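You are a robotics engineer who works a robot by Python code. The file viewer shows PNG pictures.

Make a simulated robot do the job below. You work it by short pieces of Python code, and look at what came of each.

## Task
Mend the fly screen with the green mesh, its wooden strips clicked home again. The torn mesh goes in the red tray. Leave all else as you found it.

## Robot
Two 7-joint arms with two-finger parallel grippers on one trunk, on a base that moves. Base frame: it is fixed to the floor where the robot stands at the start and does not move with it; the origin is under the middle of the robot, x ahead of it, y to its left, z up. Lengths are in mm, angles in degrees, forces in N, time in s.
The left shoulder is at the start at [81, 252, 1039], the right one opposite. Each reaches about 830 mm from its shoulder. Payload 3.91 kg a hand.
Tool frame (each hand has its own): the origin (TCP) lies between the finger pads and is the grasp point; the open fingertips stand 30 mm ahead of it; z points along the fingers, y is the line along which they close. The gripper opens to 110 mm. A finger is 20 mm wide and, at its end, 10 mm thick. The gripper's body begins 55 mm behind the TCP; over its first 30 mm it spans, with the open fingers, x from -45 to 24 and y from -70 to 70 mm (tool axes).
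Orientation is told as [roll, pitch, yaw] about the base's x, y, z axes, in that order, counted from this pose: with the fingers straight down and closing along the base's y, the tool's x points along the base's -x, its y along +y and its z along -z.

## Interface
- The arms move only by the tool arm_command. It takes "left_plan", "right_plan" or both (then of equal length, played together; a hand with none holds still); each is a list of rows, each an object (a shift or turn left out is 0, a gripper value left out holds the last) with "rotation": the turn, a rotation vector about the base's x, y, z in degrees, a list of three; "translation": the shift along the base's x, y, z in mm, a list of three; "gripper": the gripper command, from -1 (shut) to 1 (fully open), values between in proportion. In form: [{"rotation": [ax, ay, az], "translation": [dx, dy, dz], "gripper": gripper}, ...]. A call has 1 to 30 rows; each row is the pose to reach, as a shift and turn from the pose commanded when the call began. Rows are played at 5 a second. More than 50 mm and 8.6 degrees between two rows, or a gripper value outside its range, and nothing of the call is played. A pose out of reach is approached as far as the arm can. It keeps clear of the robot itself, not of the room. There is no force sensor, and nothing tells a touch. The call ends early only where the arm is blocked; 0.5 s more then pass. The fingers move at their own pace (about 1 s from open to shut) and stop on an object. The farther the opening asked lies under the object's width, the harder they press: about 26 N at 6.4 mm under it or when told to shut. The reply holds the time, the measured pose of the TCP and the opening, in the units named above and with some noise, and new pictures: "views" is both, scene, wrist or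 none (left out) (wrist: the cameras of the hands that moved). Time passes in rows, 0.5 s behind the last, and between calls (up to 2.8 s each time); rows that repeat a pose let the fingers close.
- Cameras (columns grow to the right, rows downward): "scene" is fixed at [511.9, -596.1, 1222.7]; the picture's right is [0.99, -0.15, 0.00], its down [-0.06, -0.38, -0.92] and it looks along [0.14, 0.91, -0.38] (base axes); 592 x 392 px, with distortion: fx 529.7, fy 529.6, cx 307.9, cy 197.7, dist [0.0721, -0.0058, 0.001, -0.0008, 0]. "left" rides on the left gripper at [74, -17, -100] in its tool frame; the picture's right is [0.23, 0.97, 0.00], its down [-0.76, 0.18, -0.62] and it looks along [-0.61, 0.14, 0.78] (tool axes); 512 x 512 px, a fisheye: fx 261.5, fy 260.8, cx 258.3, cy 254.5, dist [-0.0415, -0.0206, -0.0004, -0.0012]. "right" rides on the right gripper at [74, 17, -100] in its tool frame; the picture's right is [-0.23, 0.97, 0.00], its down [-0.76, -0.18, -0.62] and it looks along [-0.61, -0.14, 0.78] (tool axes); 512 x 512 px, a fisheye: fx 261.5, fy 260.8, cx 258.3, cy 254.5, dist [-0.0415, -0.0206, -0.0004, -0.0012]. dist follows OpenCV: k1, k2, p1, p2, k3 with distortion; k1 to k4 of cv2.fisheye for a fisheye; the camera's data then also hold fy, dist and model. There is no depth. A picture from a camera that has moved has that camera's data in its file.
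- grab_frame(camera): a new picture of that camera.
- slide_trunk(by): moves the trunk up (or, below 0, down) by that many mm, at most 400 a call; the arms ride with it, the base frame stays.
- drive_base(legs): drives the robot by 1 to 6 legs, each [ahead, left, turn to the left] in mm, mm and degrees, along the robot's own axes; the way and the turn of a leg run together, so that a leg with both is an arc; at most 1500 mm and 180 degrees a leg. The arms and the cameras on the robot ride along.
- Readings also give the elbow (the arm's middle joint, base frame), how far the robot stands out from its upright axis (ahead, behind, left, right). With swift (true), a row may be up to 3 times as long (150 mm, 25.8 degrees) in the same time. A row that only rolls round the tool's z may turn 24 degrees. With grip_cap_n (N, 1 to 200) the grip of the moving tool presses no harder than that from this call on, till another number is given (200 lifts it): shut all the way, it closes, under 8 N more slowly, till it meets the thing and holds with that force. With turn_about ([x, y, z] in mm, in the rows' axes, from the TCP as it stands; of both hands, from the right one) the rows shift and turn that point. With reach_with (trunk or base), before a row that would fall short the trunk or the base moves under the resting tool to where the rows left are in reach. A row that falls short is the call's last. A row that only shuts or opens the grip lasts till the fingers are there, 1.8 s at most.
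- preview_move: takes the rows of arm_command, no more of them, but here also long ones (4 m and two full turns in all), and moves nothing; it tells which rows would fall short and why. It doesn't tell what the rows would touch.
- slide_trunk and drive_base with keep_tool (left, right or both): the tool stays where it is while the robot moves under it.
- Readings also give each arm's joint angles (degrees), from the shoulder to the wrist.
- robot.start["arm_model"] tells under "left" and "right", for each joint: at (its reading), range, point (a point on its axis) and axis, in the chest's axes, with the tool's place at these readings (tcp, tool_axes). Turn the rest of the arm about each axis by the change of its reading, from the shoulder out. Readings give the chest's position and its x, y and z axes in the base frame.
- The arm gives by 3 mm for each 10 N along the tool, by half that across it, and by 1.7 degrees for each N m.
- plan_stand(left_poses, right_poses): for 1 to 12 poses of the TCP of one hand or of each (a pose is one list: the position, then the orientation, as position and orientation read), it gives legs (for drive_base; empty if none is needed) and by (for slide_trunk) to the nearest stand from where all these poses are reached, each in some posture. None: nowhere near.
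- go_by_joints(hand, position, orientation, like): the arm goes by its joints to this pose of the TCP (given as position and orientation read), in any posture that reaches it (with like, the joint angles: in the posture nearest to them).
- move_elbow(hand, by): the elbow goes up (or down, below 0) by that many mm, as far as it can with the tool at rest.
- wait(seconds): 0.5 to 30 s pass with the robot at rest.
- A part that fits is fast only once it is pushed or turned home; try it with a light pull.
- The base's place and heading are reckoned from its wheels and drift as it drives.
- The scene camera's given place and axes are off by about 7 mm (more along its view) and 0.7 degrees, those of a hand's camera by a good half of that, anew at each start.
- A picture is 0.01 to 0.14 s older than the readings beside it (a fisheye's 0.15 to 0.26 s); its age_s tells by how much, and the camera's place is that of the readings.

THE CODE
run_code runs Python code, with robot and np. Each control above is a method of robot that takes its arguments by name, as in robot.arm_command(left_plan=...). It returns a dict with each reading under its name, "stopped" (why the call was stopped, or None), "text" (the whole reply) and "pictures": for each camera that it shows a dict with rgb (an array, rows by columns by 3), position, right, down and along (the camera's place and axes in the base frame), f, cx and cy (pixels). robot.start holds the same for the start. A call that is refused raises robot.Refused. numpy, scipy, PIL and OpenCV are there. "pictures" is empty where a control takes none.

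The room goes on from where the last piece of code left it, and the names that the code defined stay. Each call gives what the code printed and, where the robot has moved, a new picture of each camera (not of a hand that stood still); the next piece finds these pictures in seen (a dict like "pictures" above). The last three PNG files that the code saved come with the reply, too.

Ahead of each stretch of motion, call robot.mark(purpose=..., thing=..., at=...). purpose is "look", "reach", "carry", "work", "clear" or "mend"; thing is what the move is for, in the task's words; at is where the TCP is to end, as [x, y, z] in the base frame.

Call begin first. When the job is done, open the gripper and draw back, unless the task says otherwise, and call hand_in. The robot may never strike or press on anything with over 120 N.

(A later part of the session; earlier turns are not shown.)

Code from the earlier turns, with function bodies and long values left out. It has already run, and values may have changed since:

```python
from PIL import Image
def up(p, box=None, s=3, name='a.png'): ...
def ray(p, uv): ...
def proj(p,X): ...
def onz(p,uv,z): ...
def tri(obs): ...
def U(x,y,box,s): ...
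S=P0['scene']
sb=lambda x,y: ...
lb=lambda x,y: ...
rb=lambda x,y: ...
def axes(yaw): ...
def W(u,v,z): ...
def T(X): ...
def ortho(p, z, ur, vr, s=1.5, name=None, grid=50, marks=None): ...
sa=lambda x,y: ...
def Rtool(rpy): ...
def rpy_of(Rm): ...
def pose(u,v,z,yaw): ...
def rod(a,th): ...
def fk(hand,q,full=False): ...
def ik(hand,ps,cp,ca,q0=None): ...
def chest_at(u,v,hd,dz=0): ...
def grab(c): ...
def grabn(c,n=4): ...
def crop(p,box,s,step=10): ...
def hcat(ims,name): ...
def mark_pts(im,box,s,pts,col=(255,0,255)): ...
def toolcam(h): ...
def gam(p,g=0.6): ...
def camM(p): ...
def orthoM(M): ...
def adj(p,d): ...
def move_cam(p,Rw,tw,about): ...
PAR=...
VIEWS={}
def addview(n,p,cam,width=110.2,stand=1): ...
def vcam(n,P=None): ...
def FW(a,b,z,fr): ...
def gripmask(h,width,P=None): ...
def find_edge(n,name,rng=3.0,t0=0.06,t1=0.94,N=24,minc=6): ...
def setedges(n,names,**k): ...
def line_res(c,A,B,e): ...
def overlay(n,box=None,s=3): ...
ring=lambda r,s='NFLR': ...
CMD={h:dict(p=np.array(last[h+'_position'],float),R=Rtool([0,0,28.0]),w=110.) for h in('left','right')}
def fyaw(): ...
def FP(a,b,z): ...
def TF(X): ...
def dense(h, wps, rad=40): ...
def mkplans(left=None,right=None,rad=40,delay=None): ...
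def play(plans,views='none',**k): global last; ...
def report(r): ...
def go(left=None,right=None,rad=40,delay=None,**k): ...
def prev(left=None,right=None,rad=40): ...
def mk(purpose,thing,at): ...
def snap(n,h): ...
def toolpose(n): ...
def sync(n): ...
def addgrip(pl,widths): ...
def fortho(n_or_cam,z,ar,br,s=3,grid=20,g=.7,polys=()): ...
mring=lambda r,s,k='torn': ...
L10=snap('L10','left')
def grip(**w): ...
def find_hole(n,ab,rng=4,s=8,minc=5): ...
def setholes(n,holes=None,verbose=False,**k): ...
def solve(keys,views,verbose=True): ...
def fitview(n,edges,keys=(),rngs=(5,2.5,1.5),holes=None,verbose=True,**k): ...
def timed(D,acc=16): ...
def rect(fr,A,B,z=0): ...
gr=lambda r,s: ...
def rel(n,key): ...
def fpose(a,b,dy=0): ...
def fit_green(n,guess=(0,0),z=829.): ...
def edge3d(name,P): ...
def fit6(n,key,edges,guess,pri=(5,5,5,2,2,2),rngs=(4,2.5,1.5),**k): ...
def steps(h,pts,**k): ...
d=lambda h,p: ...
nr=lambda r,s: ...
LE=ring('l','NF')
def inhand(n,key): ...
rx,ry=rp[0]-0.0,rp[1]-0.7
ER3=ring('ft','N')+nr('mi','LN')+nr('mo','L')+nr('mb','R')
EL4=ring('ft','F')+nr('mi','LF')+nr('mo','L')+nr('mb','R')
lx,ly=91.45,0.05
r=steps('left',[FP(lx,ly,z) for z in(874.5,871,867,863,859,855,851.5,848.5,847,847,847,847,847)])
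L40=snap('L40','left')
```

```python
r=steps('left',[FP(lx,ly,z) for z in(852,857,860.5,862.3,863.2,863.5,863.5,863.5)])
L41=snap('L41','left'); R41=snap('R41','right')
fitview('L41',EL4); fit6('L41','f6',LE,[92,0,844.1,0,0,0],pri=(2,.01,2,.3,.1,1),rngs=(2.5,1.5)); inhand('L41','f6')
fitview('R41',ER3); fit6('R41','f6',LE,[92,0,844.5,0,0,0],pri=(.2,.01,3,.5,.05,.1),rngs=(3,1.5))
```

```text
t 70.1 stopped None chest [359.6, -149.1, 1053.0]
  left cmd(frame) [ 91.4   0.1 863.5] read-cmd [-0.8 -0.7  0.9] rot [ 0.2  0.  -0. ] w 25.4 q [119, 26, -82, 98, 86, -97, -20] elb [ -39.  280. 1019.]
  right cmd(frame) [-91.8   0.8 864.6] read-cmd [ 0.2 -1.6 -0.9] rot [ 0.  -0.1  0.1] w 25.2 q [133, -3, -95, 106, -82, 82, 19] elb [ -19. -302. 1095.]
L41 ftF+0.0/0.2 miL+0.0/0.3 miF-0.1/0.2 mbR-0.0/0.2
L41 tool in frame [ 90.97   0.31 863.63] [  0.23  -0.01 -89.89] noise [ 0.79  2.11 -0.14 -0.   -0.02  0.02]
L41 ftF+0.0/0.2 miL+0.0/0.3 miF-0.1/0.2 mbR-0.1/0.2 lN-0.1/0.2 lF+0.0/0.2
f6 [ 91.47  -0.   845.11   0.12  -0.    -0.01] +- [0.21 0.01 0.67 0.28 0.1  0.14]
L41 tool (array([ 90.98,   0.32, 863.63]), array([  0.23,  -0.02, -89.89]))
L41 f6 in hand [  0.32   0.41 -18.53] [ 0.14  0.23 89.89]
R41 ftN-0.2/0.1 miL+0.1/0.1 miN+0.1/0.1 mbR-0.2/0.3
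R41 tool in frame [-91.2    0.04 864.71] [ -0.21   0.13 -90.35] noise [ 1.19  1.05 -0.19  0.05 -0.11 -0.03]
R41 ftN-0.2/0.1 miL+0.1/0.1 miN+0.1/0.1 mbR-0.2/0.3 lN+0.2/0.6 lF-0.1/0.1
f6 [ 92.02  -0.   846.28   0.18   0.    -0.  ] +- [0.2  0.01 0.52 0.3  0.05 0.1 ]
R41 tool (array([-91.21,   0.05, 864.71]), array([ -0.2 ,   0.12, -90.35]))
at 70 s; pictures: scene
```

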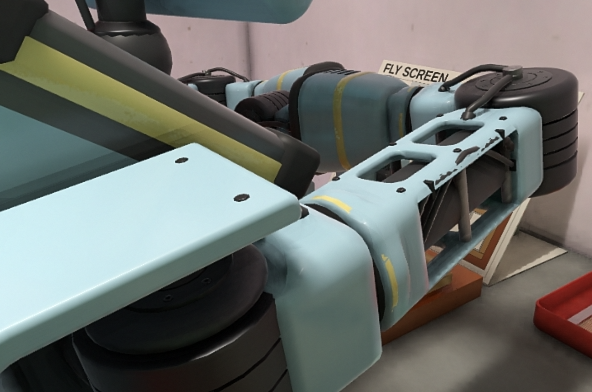

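```python
S41=grabn('scene',10)
hcat([crop(gam(S,.8),(380,235,520,345),6,20),crop(gam(S41,.8),(380,235,520,345),6,20)],'a.png')
addview('S41',S41,'scene',stand=0)
for nm,t0,t1 in((('fb','R'),.45,.95),(('ft','R'),.8,.98),(('ft','F'),.01,.04)):
    for n in('S0','S41'):
        e=find_edge(n,nm,rng=2,t0=t0,t1=t1,N=16); A,B=edge3d(nm,PAR); print(n,nm,line_res(vcam(n),A,B,e).round(2) if len(e) else None)
for n in('R9','R10'):
    fitview(n,ring('ft','N')+mring('mi','L')+mring('mb','R')+ring('so','N')+ring('si','N'),verbose=False)
    fit6(n,'f6',LE,[92,0,844.5,0,0,0],pri=(.2,.01,3,.5,.05,.1),rngs=(3,1.5))
Image.fromarray(np.clip(abs(L10['rgb'].astype(int)-L40['rgb'])*4,0,255).astype(np.uint8)).resize((1024,1024)).save('b.png')
```

```text
S0 ('fb', 'R') [0.06 0.19 0.15 0.24 0.19 0.2  0.14 0.14 0.14 0.21 0.24 0.09 0.12 0.06
 0.1  0.15]
S41 ('fb', 'R') [0.27 0.34 0.34 0.44 0.69 0.75 0.62 0.98 0.69 0.77 0.86 0.49 0.32 0.14
 0.19 0.2 ]
S0 ('ft', 'R') [ 0.01  0.01 -0.01 -0.05 -0.02  0.02  0.02 -0.01 -0.05 -0.05 -0.03 -0.01
  0.02  0.04  0.05 -0.16]
S41 ('ft', 'R') [-0.06 -0.04 -0.11 -0.12 -0.09 -0.04 -0.03 -0.06 -0.1  -0.11 -0.08 -0.04
 -0.    0.03  0.03 -0.14]
S0 ('ft', 'F') [-0.15 -0.06  0.02  0.05  0.1   0.15  0.19  0.21  0.25  0.31  0.36  0.38
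  0.37  0.39  0.39  0.38]
S41 ('ft', 'F') [-0.13 -0.03  0.05  0.1   0.17  0.25  0.29  0.32  0.38  0.46  0.49  0.51
  0.51  0.54  0.52  0.5 ]
R9 tool in frame [-89.79  -0.21 895.02] [ -0.2    0.14 -89.83] noise [ 0.09  0.03  0.84  0.01 -0.    0.07]
R9 ftN+0.1/0.1 miL+0.0/0.1 mbR-0.0/0.3 soN-0.2/0.1 siN+0.2/0.6 lN+0.2/0.5 lF-0.1/0.6
f6 [ 92.01   0.   843.91   0.16   0.    -0.  ] +- [0.2  0.01 0.48 0.26 0.05 0.1 ]
R9 tool (array([-89.81,  -0.19, 895.02]), array([ -0.19,   0.13, -89.83]))
R10 tool in frame [-91.57   0.69 863.  ] [ -0.01  -0.1  -90.27] noise [ 0.64  2.14 -0.63  0.01  0.08  0.03]
R10 ftN+0.2/0.1 miL-0.0/0.2 mbR+0.0/0.5 soN-0.4/0.1 siN+0.2/0.2 lN+0.1/0.6 lF-0.1/0.1
f6 [ 92.01  -0.   845.05   0.06   0.     0.  ] +- [0.2  0.01 0.47 0.26 0.05 0.1 ]
R10 tool (array([-91.57,   0.69, 863.  ]), array([  0.  ,  -0.1 , -90.27]))
at 70 s; pictures: a.png, b.png
```

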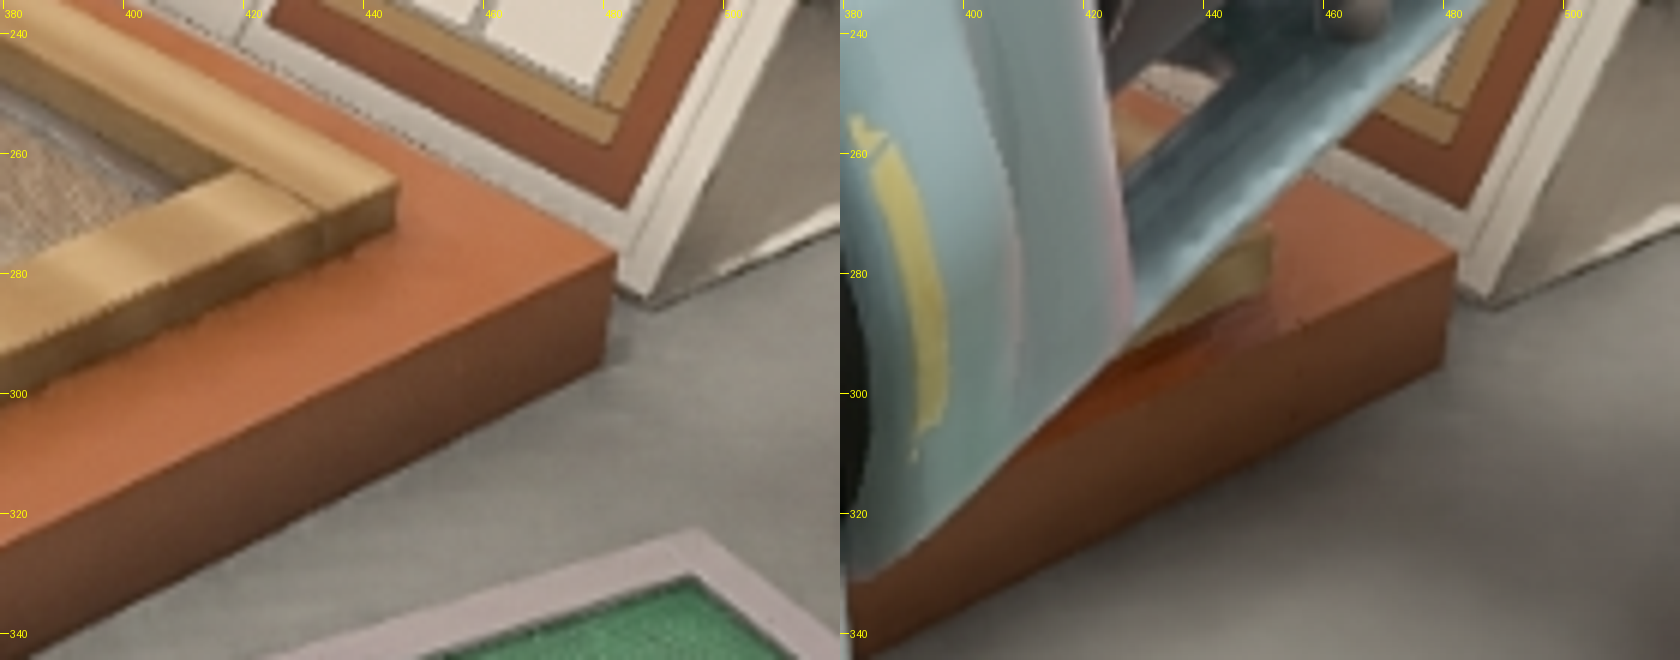

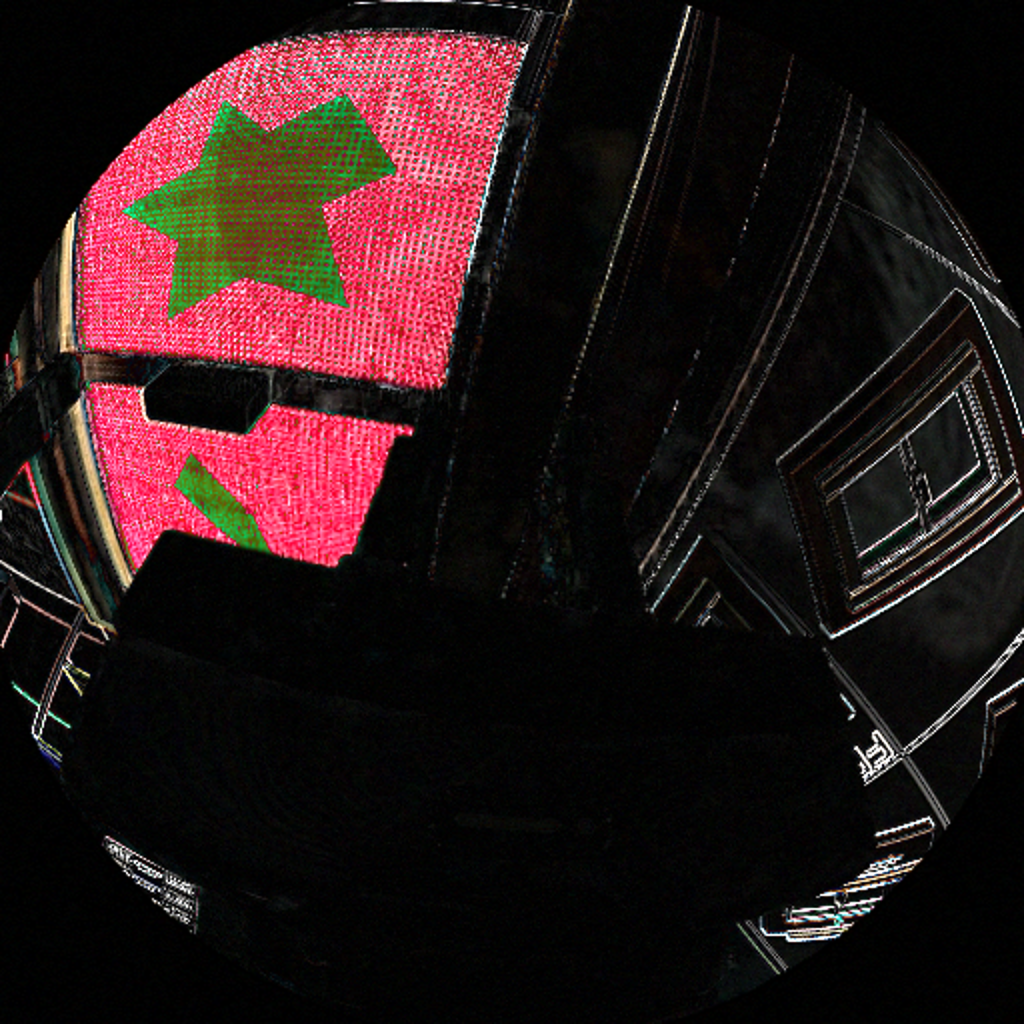

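```python
import io,contextlib
def quiet(f,*a,**k):
    with contextlib.redirect_stdout(io.StringIO()): return f(*a,**k)
NV=[42]
def meas(h,edges):
    n=h[0].upper()+str(NV[0]); snap(n,h); quiet(fitview,n,edges,verbose=False); p,o=rel(n,'frame'); return p,o
def probe(zl=None,zr=None,rows=3):
    pl={}
    if zl is not None: pl['left_plan']=[dict(translation=d('left',FP(lx,ly,zl)))]*rows
    if zr is not None: pl['right_plan']=[dict(translation=d('right',FP(rx,ry,zr)))]*rows
    r=quiet(play,pl); s='t %.1f '%r['clock']+str(r['stopped']); out={}
    for h,z,e in(('left',zl,EL4),('right',zr,ER3)):
        if z is not None:
            p,o=meas(h,e); out[h]=p; s+=' | %s cmd %.1f true %s lag %.2f rot %s'%(h,z,p.round(2),z-p[2],o.round(2))
    NV[0]+=1; print(s); return out
mk('mend','long wooden strips',FP(92,0,876))
for z in(866.5,868.5,870.5,872.5):
    o=probe(z,z+.5)
    if z-o['left'][2]>1 or z+.5-o['right'][2]>1: break
```

```text
t 70.8 None | left cmd 866.5 true [ 91.12   0.17 866.49] lag 0.01 rot [  0.12   0.04 -90.06] | right cmd 867.0 true [-91.17  -0.06 866.47] lag 0.53 rot [ -0.26   0.11 -90.36]
t 71.5 None | left cmd 868.5 true [ 90.92  -0.51 867.3 ] lag 1.20 rot [  0.24   0.09 -89.9 ] | right cmd 869.0 true [-90.9   -0.03 868.52] lag 0.48 rot [ -0.23   0.15 -90.34]
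at 72 s; pictures: scene, right, left
```

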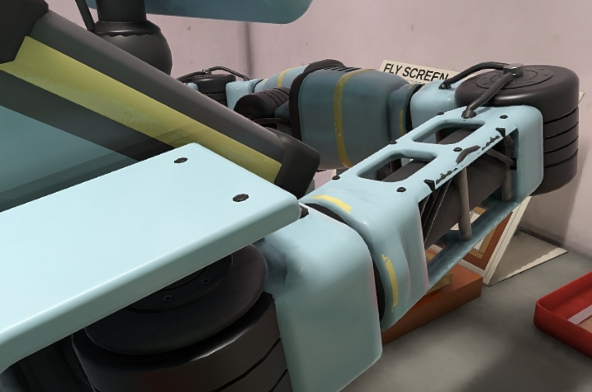

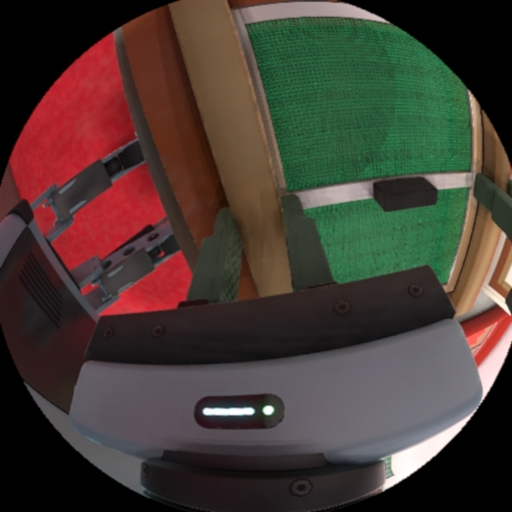

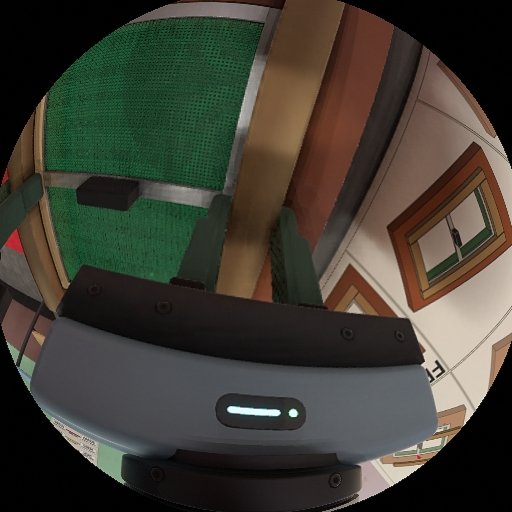

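```python
for z in(870,871.5,873.5):
    o=probe(z,z+.5)
    if z-o['left'][2]>2 or z+.5-o['right'][2]>2: break
```

```text
t 72.2 None | left cmd 870.0 true [ 90.8   -0.66 868.69] lag 1.31 rot [  0.24   0.22 -89.99] | right cmd 870.5 true [-90.71   0.09 869.41] lag 1.09 rot [ -0.29   0.09 -90.28]
t 72.9 None | left cmd 871.5 true [ 90.01  -2.03 872.02] lag -0.52 rot [  0.18  -0.07 -90.26] | right cmd 872.0 true [-91.21  -0.7  871.62] lag 0.38 rot [ -0.26   0.13 -90.32]
t 73.7 None | left cmd 873.5 true [ 90.89  -0.91 873.45] lag 0.05 rot [  0.05  -0.04 -90.16] | right cmd 874.0 true [-91.65  -0.23 874.12] lag -0.12 rot [ -0.21   0.13 -90.35]
at 74 s; pictures: scene, right, left
```

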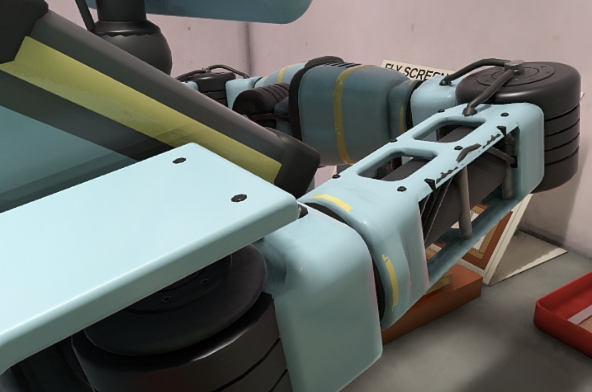

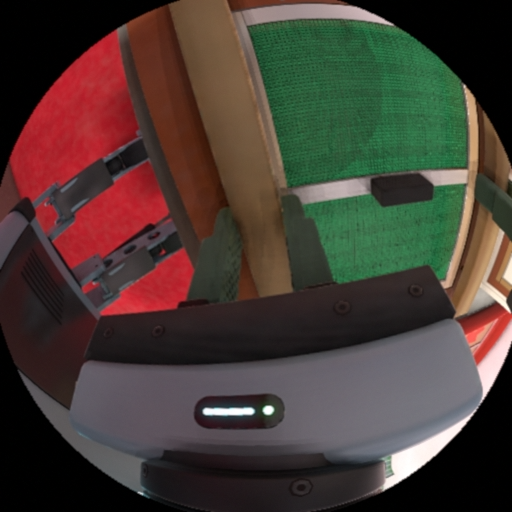

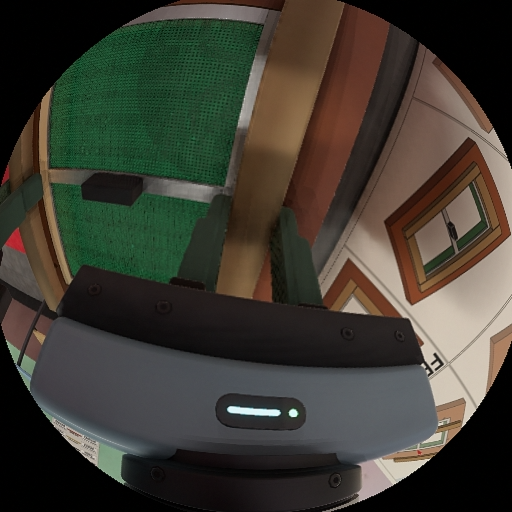

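```python
r=quiet(go,left=[(FP(lx,ly,890),None,None,10)],right=[(FP(rx,ry,890),None,None,10)])
r=quiet(go,left=[(FP(lx+.3,ly+.5,874),None,None,10)],right=[(FP(rx,ry,874.5),None,None,10)])
lx+=.3; ly+=.5
o=probe(873.5,874,rows=2)
lx+=91.45-o['left'][0]; ly+=0.05-o['left'][1]; rx+=-91.7-o['right'][0]; ry+=0.3-o['right'][1]; print(lx,ly,rx,ry)
mk('work','long wooden strips',FP(92,0,862))
r=quiet(go,left=[(FP(lx,ly,866),None,None,4)],right=[(FP(rx,ry,866.6),None,None,4)])
for z in(864.5,863,862,861,859.5):
    o=probe(z,z+.6)
```

```text
t 76.2 None | left cmd 873.5 true [ 90.38  -0.07 874.08] lag -0.58 rot [  0.16  -0.04 -90.2 ] | right cmd 874.0 true [-91.39   0.45 875.13] lag -1.13 rot [ -0.26   0.09 -90.3 ]
92.81662850447378 0.666606145730252 -92.0796067333629 0.6466719079521928
t 77.7 None | left cmd 864.5 true [ 91.68   0.59 864.52] lag -0.02 rot [  0.07  -0.07 -90.16] | right cmd 865.1 true [-91.33  -0.01 864.76] lag 0.34 rot [ -0.08   0.17 -90.27]
t 78.4 None | left cmd 863.0 true [ 91.8    0.53 863.19] lag -0.19 rot [  0.16  -0.08 -90.08] | right cmd 863.6 true [-91.31   0.22 863.56] lag 0.04 rot [ -0.1    0.04 -90.34]
t 79.1 None | left cmd 862.0 true [ 91.67   0.57 862.73] lag -0.73 rot [  0.36  -0.19 -90.12] | right cmd 862.6 true [-91.41   0.41 862.81] lag -0.21 rot [ -0.23   0.08 -90.41]
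t 79.9 None | left cmd 861.0 true [ 91.58   0.18 861.87] lag -0.87 rot [  0.18  -0.12 -90.16] | right cmd 861.6 true [-91.37   0.21 862.61] lag -1.01 rot [ -0.31   0.1  -90.4 ]
t 80.5 None | left cmd 859.5 true [ 91.57   0.36 861.78] lag -2.28 rot [  0.26  -0.12 -90.16] | right cmd 860.1 true [-91.37   0.25 862.59] lag -2.49 rot [ -0.29   0.05 -90.4 ]
at 81 s; pictures: scene, right, left
```

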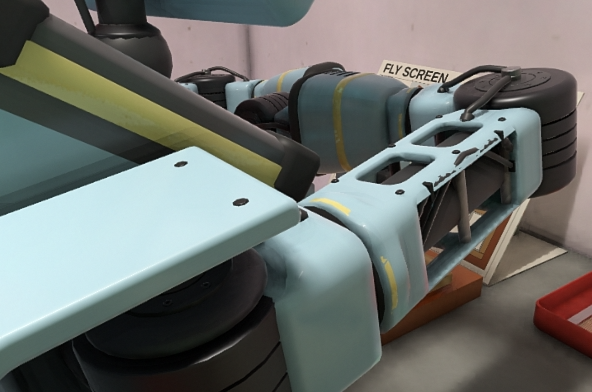

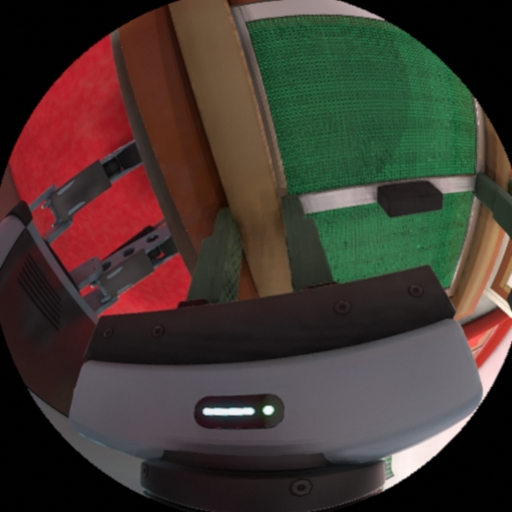

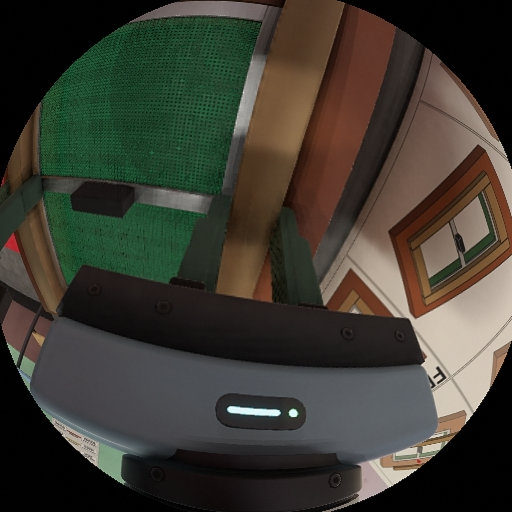

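```python
r=quiet(steps,'right',[FP(rx,ry,z) for z in(857,854,851,849.5,849.5,849.5,849.5)])
o,oo=meas('right',ER3); NV[0]+=1; print('pressed',o,oo)
r=quiet(steps,'right',[FP(rx,ry,z) for z in(852,855,857.5,859.5,861)])
for z in(862.2,862.9,863.3,863.7):
    o=probe(None,z,rows=4)
    if o['right'][2]>863.05: break
```

```text
pressed [-91.14   0.23 862.42] [ -0.62   0.04 -90.35]
t 84.1 None | right cmd 862.2 true [-92.14  -0.18 862.61] lag -0.41 rot [ -0.12   0.29 -90.36]
t 85.0 None | right cmd 862.9 true [-92.13  -0.2  862.6 ] lag 0.30 rot [ -0.12   0.31 -90.35]
t 85.9 None | right cmd 863.3 true [-92.15  -0.11 863.63] lag -0.33 rot [ -0.05   0.18 -90.34]
at 86 s; pictures: scene
```

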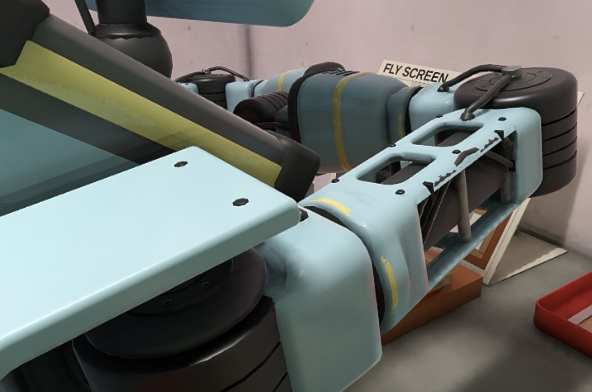

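```python
names=[n for n in VIEWS if n[0]=='R' and n[1:].isdigit() and int(n[1:])>=34]
for n in names:
    if not VIEWS[n]['obs']: continue
    zt=rel(n,'frame')[0][2]
    quiet(fit6,n,'n6',LE,[-92,0,zt-18,0,0,0],pri=(2,.01,.3,.05,.05,1),rngs=(3,1.5)); p,o=rel(n,'frame'); print(n,'tool',p.round(2),'strip a %.2f yaw %.2f'%(PAR['n6'][0],PAR['n6'][5]))
names=[n for n in VIEWS if n[0]=='L' and n[1:].isdigit() and int(n[1:])>=30]
for n in names:
    if not VIEWS[n]['obs']: continue
    zt=rel(n,'frame')[0][2]
    quiet(fit6,n,'f6',LE,[92,0,zt-18,0,0,0],pri=(2,.01,.3,.05,.05,1),rngs=(3,1.5)); p,o=rel(n,'frame'); print(n,'tool',p.round(2),'strip a %.2f yaw %.2f'%(PAR['f6'][0],PAR['f6'][5]))
```

```text
R34 tool [-91.39   0.01 866.63] strip a -91.62 yaw -0.07
R35 tool [-91.47   0.15 863.09] strip a -91.67 yaw -0.05
R36 tool [-91.36   0.14 862.48] strip a -91.70 yaw -0.02
R37 tool [-91.14  -0.14 863.22] strip a -91.30 yaw -0.07
R38 tool [-91.43  -0.13 863.76] strip a -91.59 yaw -0.10
R39 tool [-91.33  -0.17 864.55] strip a -91.50 yaw -0.10
R40 tool [-92.23   0.2  864.79] strip a -92.34 yaw -0.09
R41 tool [-91.28   0.05 864.37] strip a -91.47 yaw -0.18
R42 tool [-91.2   -0.06 866.4 ] strip a -91.40 yaw -0.12
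R43 tool [-90.93  -0.03 868.44] strip a -91.13 yaw -0.12
R44 tool [-90.74   0.11 869.33] strip a -90.97 yaw -0.07
R45 tool [-91.24  -0.68 871.56] strip a -91.46 yaw -0.10
R46 tool [-91.67  -0.23 874.09] strip a -91.93 yaw -0.12
R47 tool [-91.39   0.45 875.13] strip a -91.74 yaw -0.11
R48 tool [-91.36   0.   864.69] strip a -91.51 yaw -0.03
R49 tool [-91.33   0.22 863.5 ] strip a -91.50 yaw -0.11
R50 tool [-91.43   0.41 862.76] strip a -91.67 yaw -0.19
R51 tool [-91.39   0.21 862.55] strip a -91.64 yaw -0.17
R52 tool [-91.38   0.25 862.54] strip a -91.63 yaw -0.17
R53 tool [-91.17   0.24 862.36] strip a -91.52 yaw -0.12
R54 tool [-92.16  -0.18 862.54] strip a -92.33 yaw -0.11
R55 tool [-92.15  -0.19 862.53] strip a -92.32 yaw -0.09
R56 tool [-92.16  -0.11 863.58] strip a -92.32 yaw -0.10
L30 tool [ 91.51   0.09 878.24] strip a 91.84 yaw -0.28
L31 tool [ 91.52   0.44 865.77] strip a 91.84 yaw -0.22
L32 tool [ 91.32   0.11 861.91] strip a 91.78 yaw -0.13
L33 tool [ 91.08  -0.4  863.88] strip a 91.44 yaw -0.20
L34 tool [ 91.88   0.75 867.02] strip a 92.15 yaw -0.25
L35 tool [ 91.64   1.05 875.68] strip a 91.94 yaw -0.36
L36 tool [ 90.81   0.65 876.98] strip a 91.10 yaw -0.42
L37 tool [ 92.41   1.15 876.63] strip a 92.68 yaw -0.32
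L38 tool [ 92.44   1.03 876.32] strip a 92.73 yaw -0.31
L39 tool [ 92.46   0.96 876.2 ] strip a 92.77 yaw -0.24
L40 tool [ 91.1    0.2  861.65] strip a 91.66 yaw -0.19
L41 tool [ 90.97   0.32 863.66] strip a 91.39 yaw -0.04
L42 tool [ 91.12   0.19 866.51] strip a 91.49 yaw -0.20
L43 tool [ 90.92  -0.49 867.31] strip a 91.33 yaw -0.04
L44 tool [ 90.81  -0.64 868.68] strip a 91.21 yaw -0.11
L45 tool [ 90.02  -2.01 872.02] strip a 90.43 yaw -0.29
L46 tool [ 90.89  -0.89 873.47] strip a 91.24 yaw -0.21
L47 tool [ 90.39  -0.05 874.1 ] strip a 90.82 yaw -0.21
L48 tool [ 91.68   0.6  864.54] strip a 91.98 yaw -0.24
L49 tool [ 91.79   0.53 863.21] strip a 92.14 yaw -0.16
L50 tool [ 91.66   0.57 862.76] strip a 92.09 yaw -0.17
L51 tool [ 91.57   0.19 861.9 ] strip a 91.96 yaw -0.21
L52 tool [ 91.56   0.36 861.82] strip a 91.95 yaw -0.24
at 86 s; pictures: none, as the robot has not moved
```

```python
mk('work','far long wooden strip',FP(92,0,862))
r=steps('left',[FP(lx,ly,z) for z in(856,852,848,845,842.5,842,842,842)])
o,oo=meas('left',EL4); n='L%d'%NV[0]; NV[0]+=1; print('pressed',o,oo)
quiet(fit6,n,'f6',LE,[92,0,844,0,0,0],pri=(2,.01,2,.05,.05,1),rngs=(3,1.5)); inhand(n,'f6'); print(PAR['f6'])
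if not r['stopped']:
    r=quiet(steps,'left',[FP(lx,ly,z) for z in(846,850,854,857.5,860)])
    for z in(o[2]-.2,o[2]+1.3):
        probe(z,None,rows=4); n='L%d'%(NV[0]-1)
        quiet(fit6,n,'f6',LE,[92,0,844,0,0,0],pri=(2,.01,2,.05,.05,1),rngs=(3,1.5)); print(PAR['f6'])
```

```text
t 87.6 stopped None chest [358.2, -149.2, 1050.9]
  left cmd(frame) [ 92.8   0.7 842. ] read-cmd [-0.9 -2.8 19.3] rot [ 0.5 -0.5 -0.2] w 25.3 q [119, 26, -82, 98, 86, -96, -20] elb [ -42.  277. 1020.]
  right cmd(frame) [-92.1   0.6 863.3] read-cmd [-1.2 -1.8  0.3] rot [ 0.4 -0.6  0.1] w 25.2 q [133, -3, -95, 107, -82, 81, 19] elb [ -25. -302. 1094.]
pressed [ 91.18   0.25 861.65] [  0.83  -0.1  -90.09]
L57 f6 in hand [  0.23   0.37 -18.16] [ 0.11  0.84 89.88]
[ 91.82   0.   843.51   0.     0.    -0.21]
t 89.8 None | left cmd 861.4 true [ 91.88  -0.44 861.77] lag -0.32 rot [  0.18  -0.14 -90.04]
[ 92.24  -0.   843.55   0.     0.    -0.19]
t 90.7 None | left cmd 862.9 true [ 91.81  -0.36 862.94] lag 0.01 rot [  0.21  -0.06 -90.12]
[ 92.23  -0.   844.64   0.    -0.    -0.25]
at 91 s; pictures: scene
```

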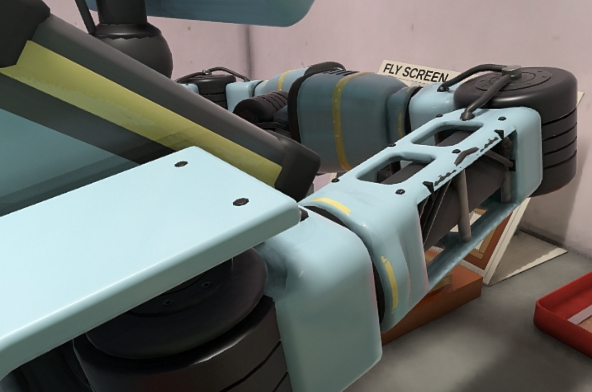

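```python
mk('mend','long wooden strips',FP(92,0,866))
lx-=0.4; ly+=0.3; rx+=0.3; ry+=0.2
def rows2(zl,zr,w):
    return dict(translation=d('left',FP(lx,ly,zl)),gripper=w/55-1),dict(translation=d('right',FP(rx,ry,zr)),gripper=w/55-1)
def both(seq):
    rr=[rows2(*s) for s in seq]; return play({'left_plan':[a for a,b in rr],'right_plan':[b for a,b in rr]})
r=both([(861.3,862,0),(861.3,862,32),(865,865.6,32),(866,866.6,32),(866,866.6,32),(866,866.6,0)])
for h,e,key,a in(('left',EL4,'f6',92),('right',ER3,'n6',-92)):
    o,oo=meas(h,e); n=h[0].upper()+str(NV[0]); quiet(fit6,n,key,LE,[a,0,844,0,0,0],pri=(2,.01,2,.05,.05,1),rngs=(3,1.5)); print(h,o,oo,PAR[key])
NV[0]+=1
```

```text
t 92.5 stopped None chest [359.0, -148.9, 1049.9]
  left cmd(frame) [ 92.4   1.  866. ] read-cmd [-0.9 -2.3 -0.3] rot [ 0.1 -0.  -0.3] w 25.4 q [119, 26, -82, 98, 87, -97, -20] elb [ -41.  277. 1022.]
  right cmd(frame) [-91.8   0.8 866.6] read-cmd [ 0.3 -2.  -0.3] rot [ 0.3 -0.3  0.1] w 25.2 q [134, -3, -95, 107, -82, 82, 19] elb [ -25. -300. 1094.]
left [ 91.19   0.11 865.19] [  0.22   0.   -90.04] [ 91.57   0.   844.49   0.    -0.    -0.16]
right [-91.37   0.38 866.82] [  0.1    0.18 -90.34] [-91.36  -0.   846.08   0.     0.    -0.08]
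at 93 s; pictures: scene, right
```

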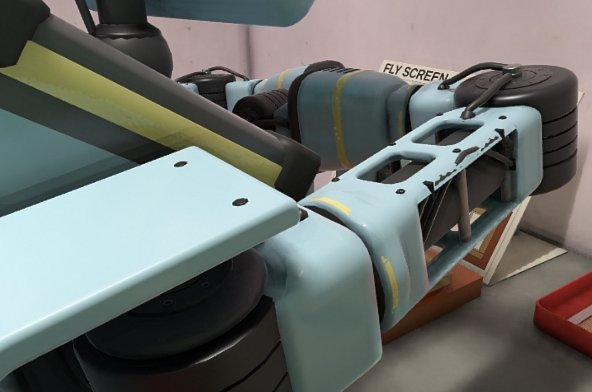

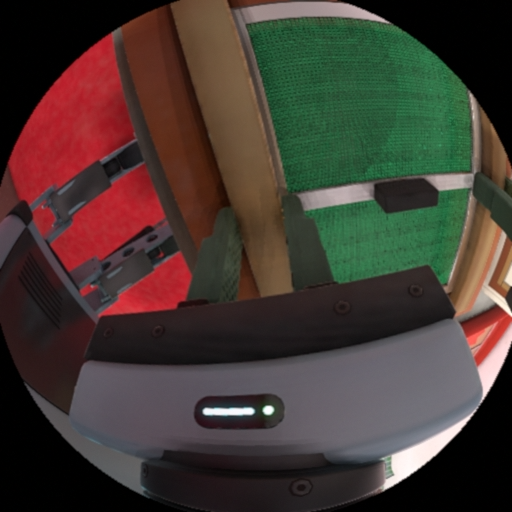

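```python
mk('work','long wooden strips',FP(92,0,865))
def mboth(tag=''):
    out={}
    for h,e,key,a in(('left',EL4,'f6',92),('right',ER3,'n6',-92)):
        o,oo=meas(h,e); n=h[0].upper()+str(NV[0]); quiet(fit6,n,key,LE,[a,0,844,0,0,0],pri=(2,.01,2,.05,.05,1),rngs=(3,1.5)); out[h]=o
        print(tag,n,'cmd z %.1f'%CMD[h]['p'][2],'tool',o,oo,'strip a %.2f z %.2f yaw %.2f'%tuple(PAR[key][[0,2,5]]))
    NV[0]+=1; return out
r=both([(z,z+1,0) for z in(863,860,857,854.5,854,854,854)])
o1=mboth('pressed')
```

```text
t 94.0 stopped None chest [357.5, -149.5, 1050.2]
  left cmd(frame) [ 92.4   1.  854. ] read-cmd [-1.  -2.6 10.8] rot [ 0.3 -0.3 -0.1] w 25.4 q [119, 26, -82, 97, 86, -96, -20] elb [ -40.  277. 1019.]
  right cmd(frame) [-91.8   0.8 855. ] read-cmd [-1.2 -1.1  7.9] rot [ 0.5 -0.4  0.1] w 25.2 q [133, -3, -95, 107, -83, 81, 19] elb [ -21. -300. 1093.]
pressed L61 cmd z 854.0 tool [ 91.27   0.33 863.75] [  0.59   0.02 -90.02] strip a 91.90 z 843.59 yaw -0.08
pressed R61 cmd z 855.0 tool [-91.9    0.65 863.86] [  0.38   0.47 -90.36] strip a -91.82 z 844.69 yaw -0.01
at 94 s; pictures: scene
```

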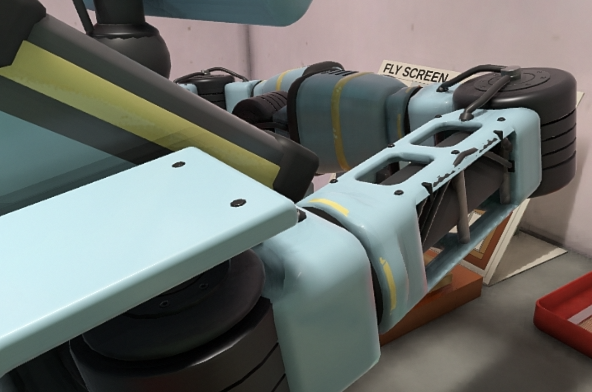

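```python
zl,zr=o1['left'][2],o1['right'][2]
r=both([(zl+dz,zr+dz,0) for dz in(-6.5,-3.5,-1.3,-.3,-.3,-.3)]); o2=mboth('neutral')
r=both([(zl+dz,zr+dz,0) for dz in(.8,1.4,1.4,1.4,1.4)]); o3=mboth('pull')
```

```text
t 95.3 stopped None chest [358.6, -147.6, 1051.5]
  left cmd(frame) [ 92.4   1.  863.5] read-cmd [-0.9 -2.6  1.3] rot [ 0.2 -0.2 -0.3] w 25.4 q [119, 26, -82, 98, 86, -97, -20] elb [ -40.  277. 1019.]
  right cmd(frame) [-91.8   0.8 863.6] read-cmd [-1.2 -1.1 -0.7] rot [ 0.5 -0.3  0.1] w 25.2 q [133, -3, -95, 107, -82, 82, 19] elb [ -21. -300. 1093.]
neutral L62 cmd z 863.5 tool [ 91.35   0.33 863.65] [  0.46   0.02 -90.02] strip a 91.98 z 843.33 yaw -0.07
neutral R62 cmd z 863.6 tool [-91.81   0.67 863.83] [  0.29   0.43 -90.33] strip a -91.72 z 844.85 yaw 0.03
t 97.2 stopped None chest [358.5, -147.5, 1051.6]
  left cmd(frame) [ 92.4   1.  865.2] read-cmd [-2.6 -1.2  3.3] rot [ 0.2 -0.1 -0.1] w 25.4 q [119, 26, -81, 98, 87, -97, -20] elb [ -40.  275. 1022.]
  right cmd(frame) [-91.8   0.8 865.3] read-cmd [-1.1 -1.1 -2.4] rot [ 0.4 -0.2 -0. ] w 25.2 q [133, -3, -95, 107, -82, 82, 19] elb [ -22. -301. 1093.]
pull L63 cmd z 865.2 tool [ 91.04   0.99 867.81] [  0.32  -0.08 -90.03] strip a 91.58 z 847.09 yaw -0.10
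pull R63 cmd z 865.3 tool [-91.85   0.86 864.06] [  0.18   0.27 -90.37] strip a -91.90 z 844.90 yaw -0.08
at 97 s; pictures: scene, left
```

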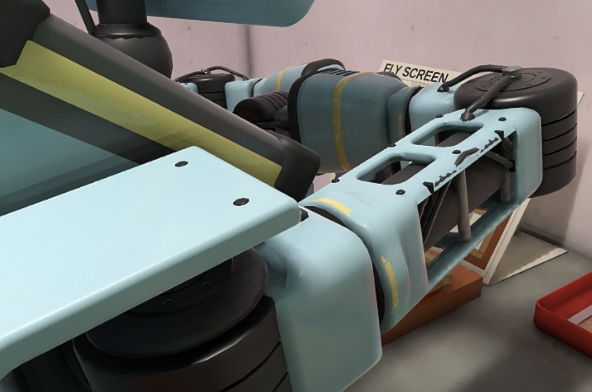

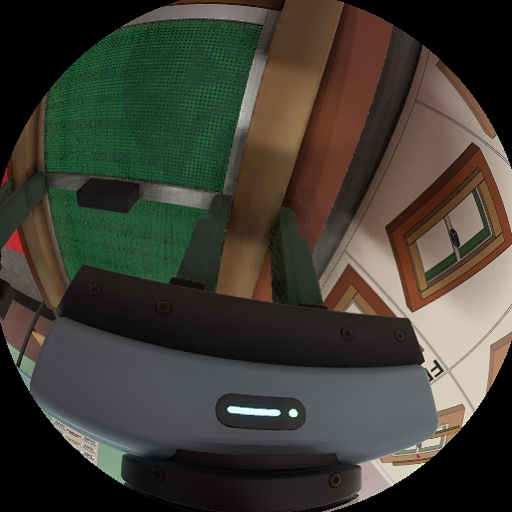

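```python
mk('mend','far long wooden strip',FP(92,0,882))
r=both([(z,861.8,0) for z in(868,873,878,881,882,882,882)]); o4=mboth('clear')
```

```text
t 99.5 stopped None chest [358.3, -147.7, 1051.5]
  left cmd(frame) [ 92.4   1.  882. ] read-cmd [-1.9 -1.1 -0.9] rot [ 0.1 -0.  -0.2] w 25.4 q [120, 26, -80, 97, 88, -98, -20] elb [ -41.  278. 1028.]
  right cmd(frame) [-91.8   0.8 861.8] read-cmd [-1.  -1.1  1.1] rot [ 0.4 -0.2 -0. ] w 25.2 q [133, -3, -95, 107, -82, 82, 19] elb [ -22. -301. 1093.]
clear L64 cmd z 882.0 tool [ 90.63   1.   883.18] [  0.31  -0.13 -90.16] strip a 91.34 z 844.00 yaw -0.21
clear R64 cmd z 861.8 tool [-91.85   0.85 864.09] [  0.18   0.27 -90.38] strip a -91.89 z 845.04 yaw -0.10
at 100 s; pictures: scene, left
```

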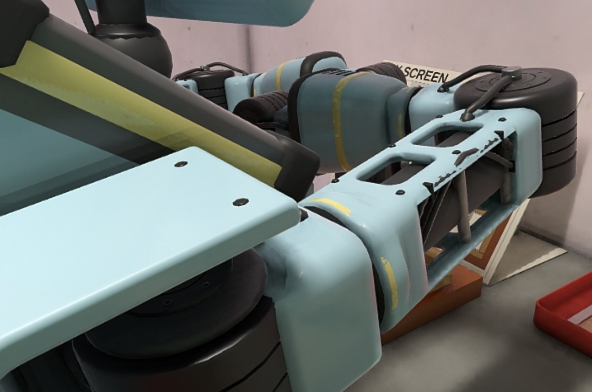

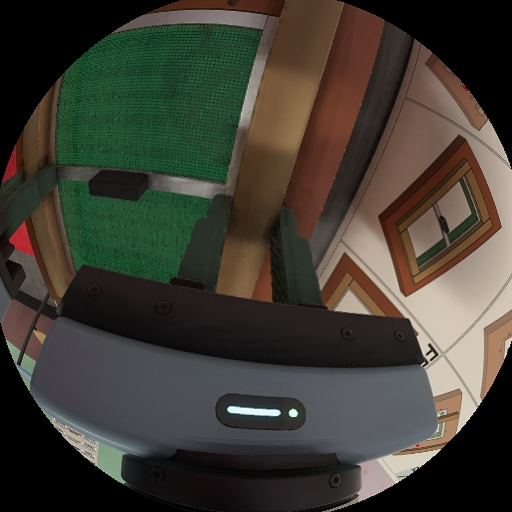

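```python
mk('clear','near long wooden strip',FP(-92,0,905))
r=play({'right_plan':[dict(translation=d('right',FP(rx,ry,863.8)),gripper=-1),dict(translation=d('right',FP(rx,ry,863.8)),gripper=38/55-1)]})
o,oo=meas('right',ER3); n='R%d'%NV[0]; quiet(fit6,n,'n6',LE,[-92,0,844,0,0,0],pri=(2,.01,2,.05,.05,1),rngs=(3,1.5)); print(o,oo,PAR['n6'])
o,oo=meas('left',EL4); n='L%d'%NV[0]; quiet(fit6,n,'n6',LE,[-92,0,844.5,0,0,0],pri=(.2,.01,3,.5,.05,.1),rngs=(3,1.5)); print(o,oo,PAR['n6']); NV[0]+=1
lx+=91.35-o[0]; ly+=0.33-o[1]
mk('reach','right short wooden strip',FP(1.5,-163,875))
r=go(left=[(FP(lx,ly,876),None,None,6)],right=[(FP(rx,ry,914),None,44,22),(FP(-85,-120,920),fyaw()-45,48),(FP(-6,-162,918),fyaw()-3,48),(FP(1.5,-163,903),fyaw(),48,16)],rad=20)
o,oo=meas('left',EL4); print('left',o,oo)
n='R%d'%NV[0]; snap(n,'right'); NV[0]+=1
ES_R=ring('ft','R')+nr('mi','RN')+nr('mo','R')+nr('mb','L')+ring('so','N')+ring('si','N')
fitview(n,ES_R,holes=[(-50,-132),(50,-132),(92,-100)]); RS0=n
overlay(n,(100,0,512,320),3).save('a.png')
```

```text
t 100.3 stopped None chest [358.6, -147.5, 1051.5]
  left cmd(frame) [ 92.4   1.  882. ] read-cmd [-1.6 -0.8 -0.8] rot [ 0.1 -0.  -0.2] w 25.4 q [120, 26, -80, 97, 88, -98, -20] elb [ -41.  278. 1028.]
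  right cmd(frame) [-91.8   0.8 863.8] read-cmd [ 0.  -2.2  0.1] rot [ 0.4 -0.2 -0. ] w 37.8 q [133, -3, -95, 107, -82, 82, 19] elb [ -19. -301. 1093.]
[-91.12  -0.56 864.18] [  0.21   0.29 -90.34] [-92.05   0.   844.44   0.     0.    -0.16]
[ 90.87   0.83 881.71] [  0.32  -0.11 -90.18] [-92.03  -0.   844.79   0.55  -0.01   0.01]
t 104.2 stopped None chest [359.0, -147.3, 1050.2]
  left cmd(frame) [ 92.9   0.5 876. ] read-cmd [-0.8 -1.5 -1.9] rot [ 0.1 -0.  -0.2] w 25.4 q [121, 26, -82, 97, 88, -97, -20] elb [ -38.  278. 1026.]
  right cmd(frame) [   1.5 -163.   903. ] read-cmd [ 0.2 -3.  -1.2] rot [0.2 0.5 0.2] w 47.1 q [129, 27, -86, 114, -83, 93, -93] elb [ -42. -471. 1070.]
left [ 92.09   0.05 875.25] [  0.21  -0.03 -90.14]
R66 ftR-0.1/0.4 miR-0.2/0.1 miN-0.2/0.3 moR+0.2/0.3 mbL-0.1/0.1 soN+0.1/0.1 siN+0.2/0.2 h(-50, -132)[0.2 0.4]
R66 tool in frame [   1.24 -164.95  902.45] [0.3  0.33 0.11] noise [-0.47 -0.47  0.07 -0.07 -0.    0.  ]
at 104 s; pictures: scene, right, left, a.png
```

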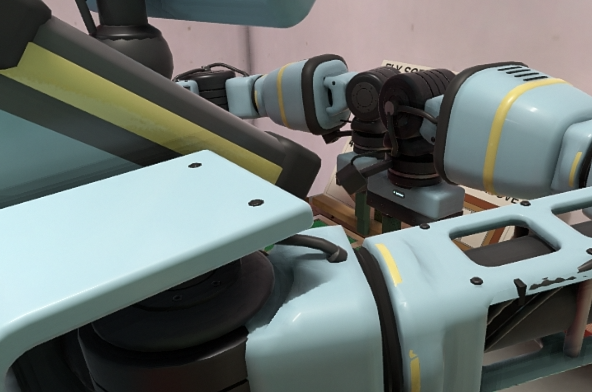

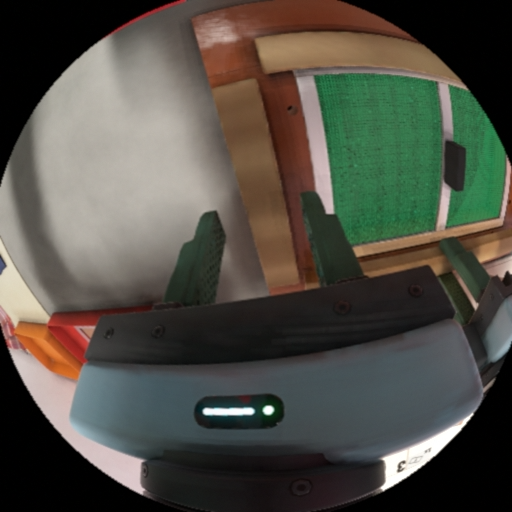

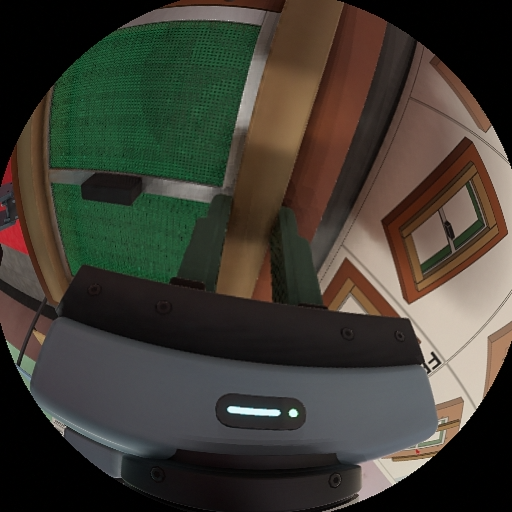

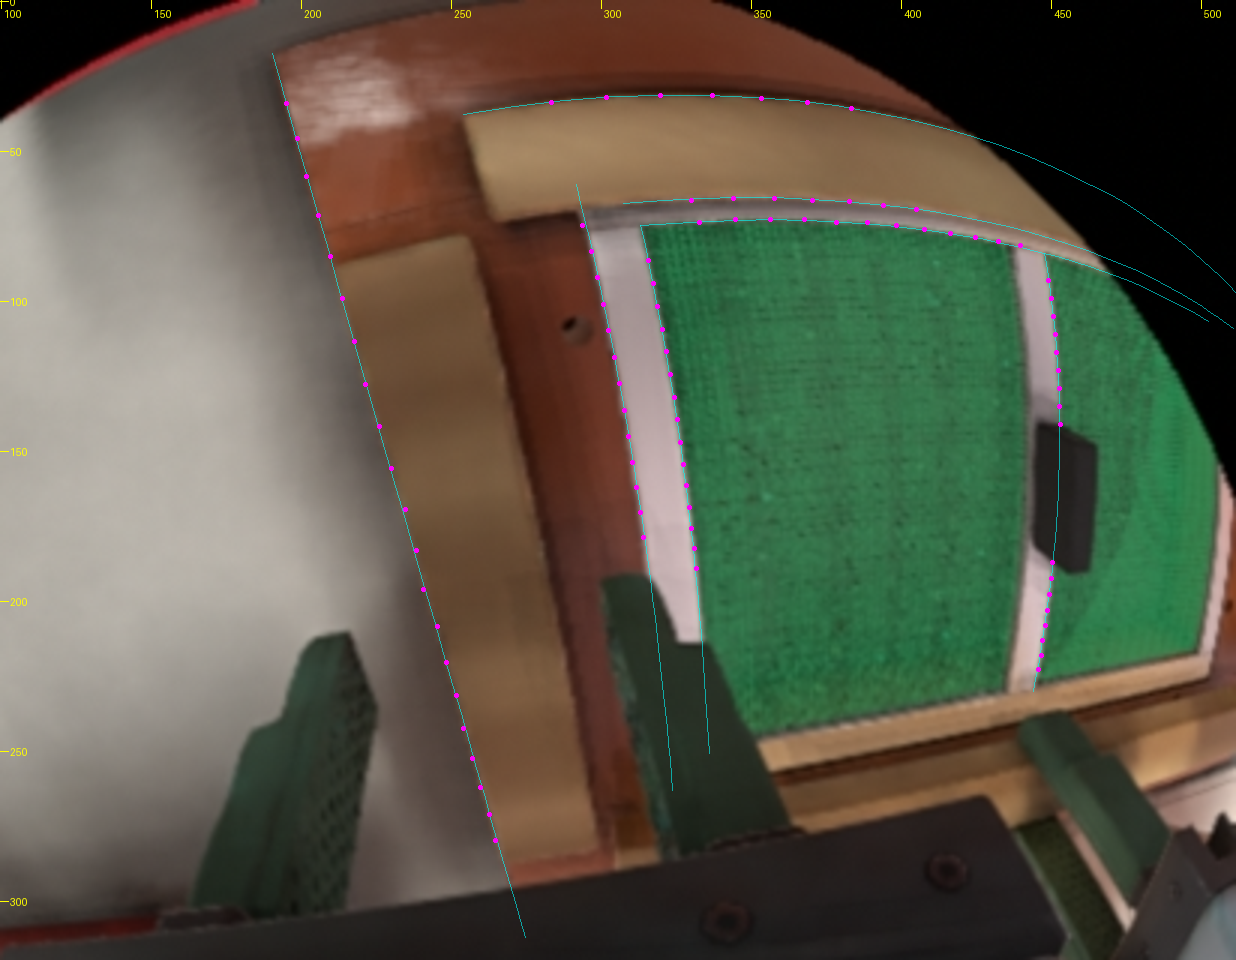

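```python
lx-=0.65; ly+=0.25
mk('work','far long wooden strip',FP(92,0,864))
r=steps('left',[FP(lx,ly,z) for z in(875,872,868,864,860,856.5,854,853.5,853.5,853.5)])
def mone(h,e,key,a,z=844):
    o,oo=meas(h,e); n=h[0].upper()+str(NV[0]); NV[0]+=1; quiet(fit6,n,key,LE,[a,0,z,0,0,0],pri=(2,.01,2,.05,.05,1),rngs=(3,1.5))
    print(n,'cmd z %.1f'%CMD[h]['p'][2],'tool',o,oo,'strip a %.2f z %.2f yaw %.2f'%tuple(PAR[key][[0,2,5]])); return o
op=mone('left',EL4,'f6',92)
```

```text
t 106.2 stopped None chest [356.5, -148.8, 1050.0]
  left cmd(frame) [ 92.2   0.7 853.5] read-cmd [ 0.4 -0.2  9.5] rot [ 0.2 -0.3 -0.1] w 25.4 q [119, 26, -82, 97, 86, -96, -20] elb [ -41.  279. 1017.]
  right cmd(frame) [   1.5 -163.   903. ] read-cmd [ 0.  -3.   0.2] rot [0.2 0.5 0.1] w 47.1 q [129, 27, -86, 114, -83, 93, -93] elb [ -39. -474. 1070.]
L67 cmd z 853.5 tool [ 91.32   0.19 862.34] [  0.49  -0.14 -90.06] strip a 91.87 z 843.42 yaw -0.10
at 106 s; pictures: scene, left
```

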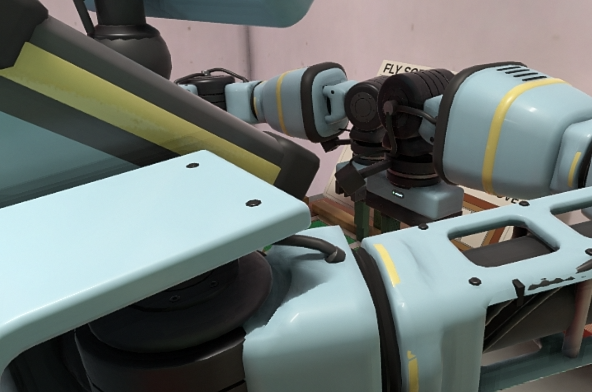

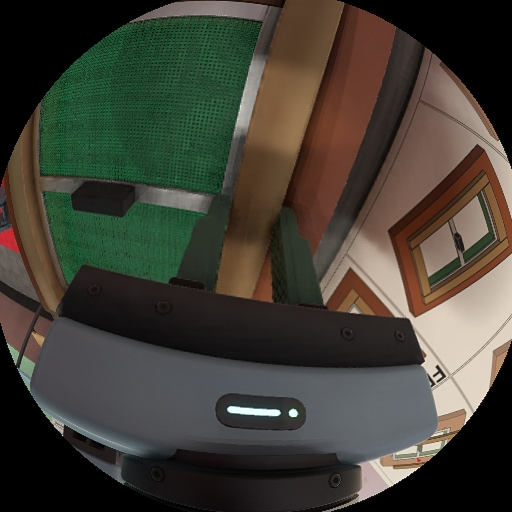

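```python
z0=op[2]+0.6
r=steps('left',[FP(lx,ly,z0+dz) for dz in(-6,-3,-1,.6,1.6,1.6,1.6,0)])
o=mone('left',EL4,'f6',92)
```

```text
t 107.9 stopped None chest [359.0, -147.5, 1050.1]
  left cmd(frame) [ 92.2   0.7 862.9] read-cmd [ 0.4 -0.2  0.1] rot [ 0.1 -0.2 -0.1] w 25.4 q [119, 26, -82, 98, 86, -96, -20] elb [ -41.  279. 1017.]
  right cmd(frame) [   1.5 -163.   903. ] read-cmd [ 0.8 -2.  -0.1] rot [0.2 0.5 0.1] w 47.1 q [129, 27, -86, 114, -83, 93, -93] elb [ -39. -474. 1069.]
L68 cmd z 862.9 tool [ 91.43   0.3  862.38] [  0.36  -0.14 -90.04] strip a 91.92 z 843.39 yaw -0.09
at 108 s; pictures: scene
```

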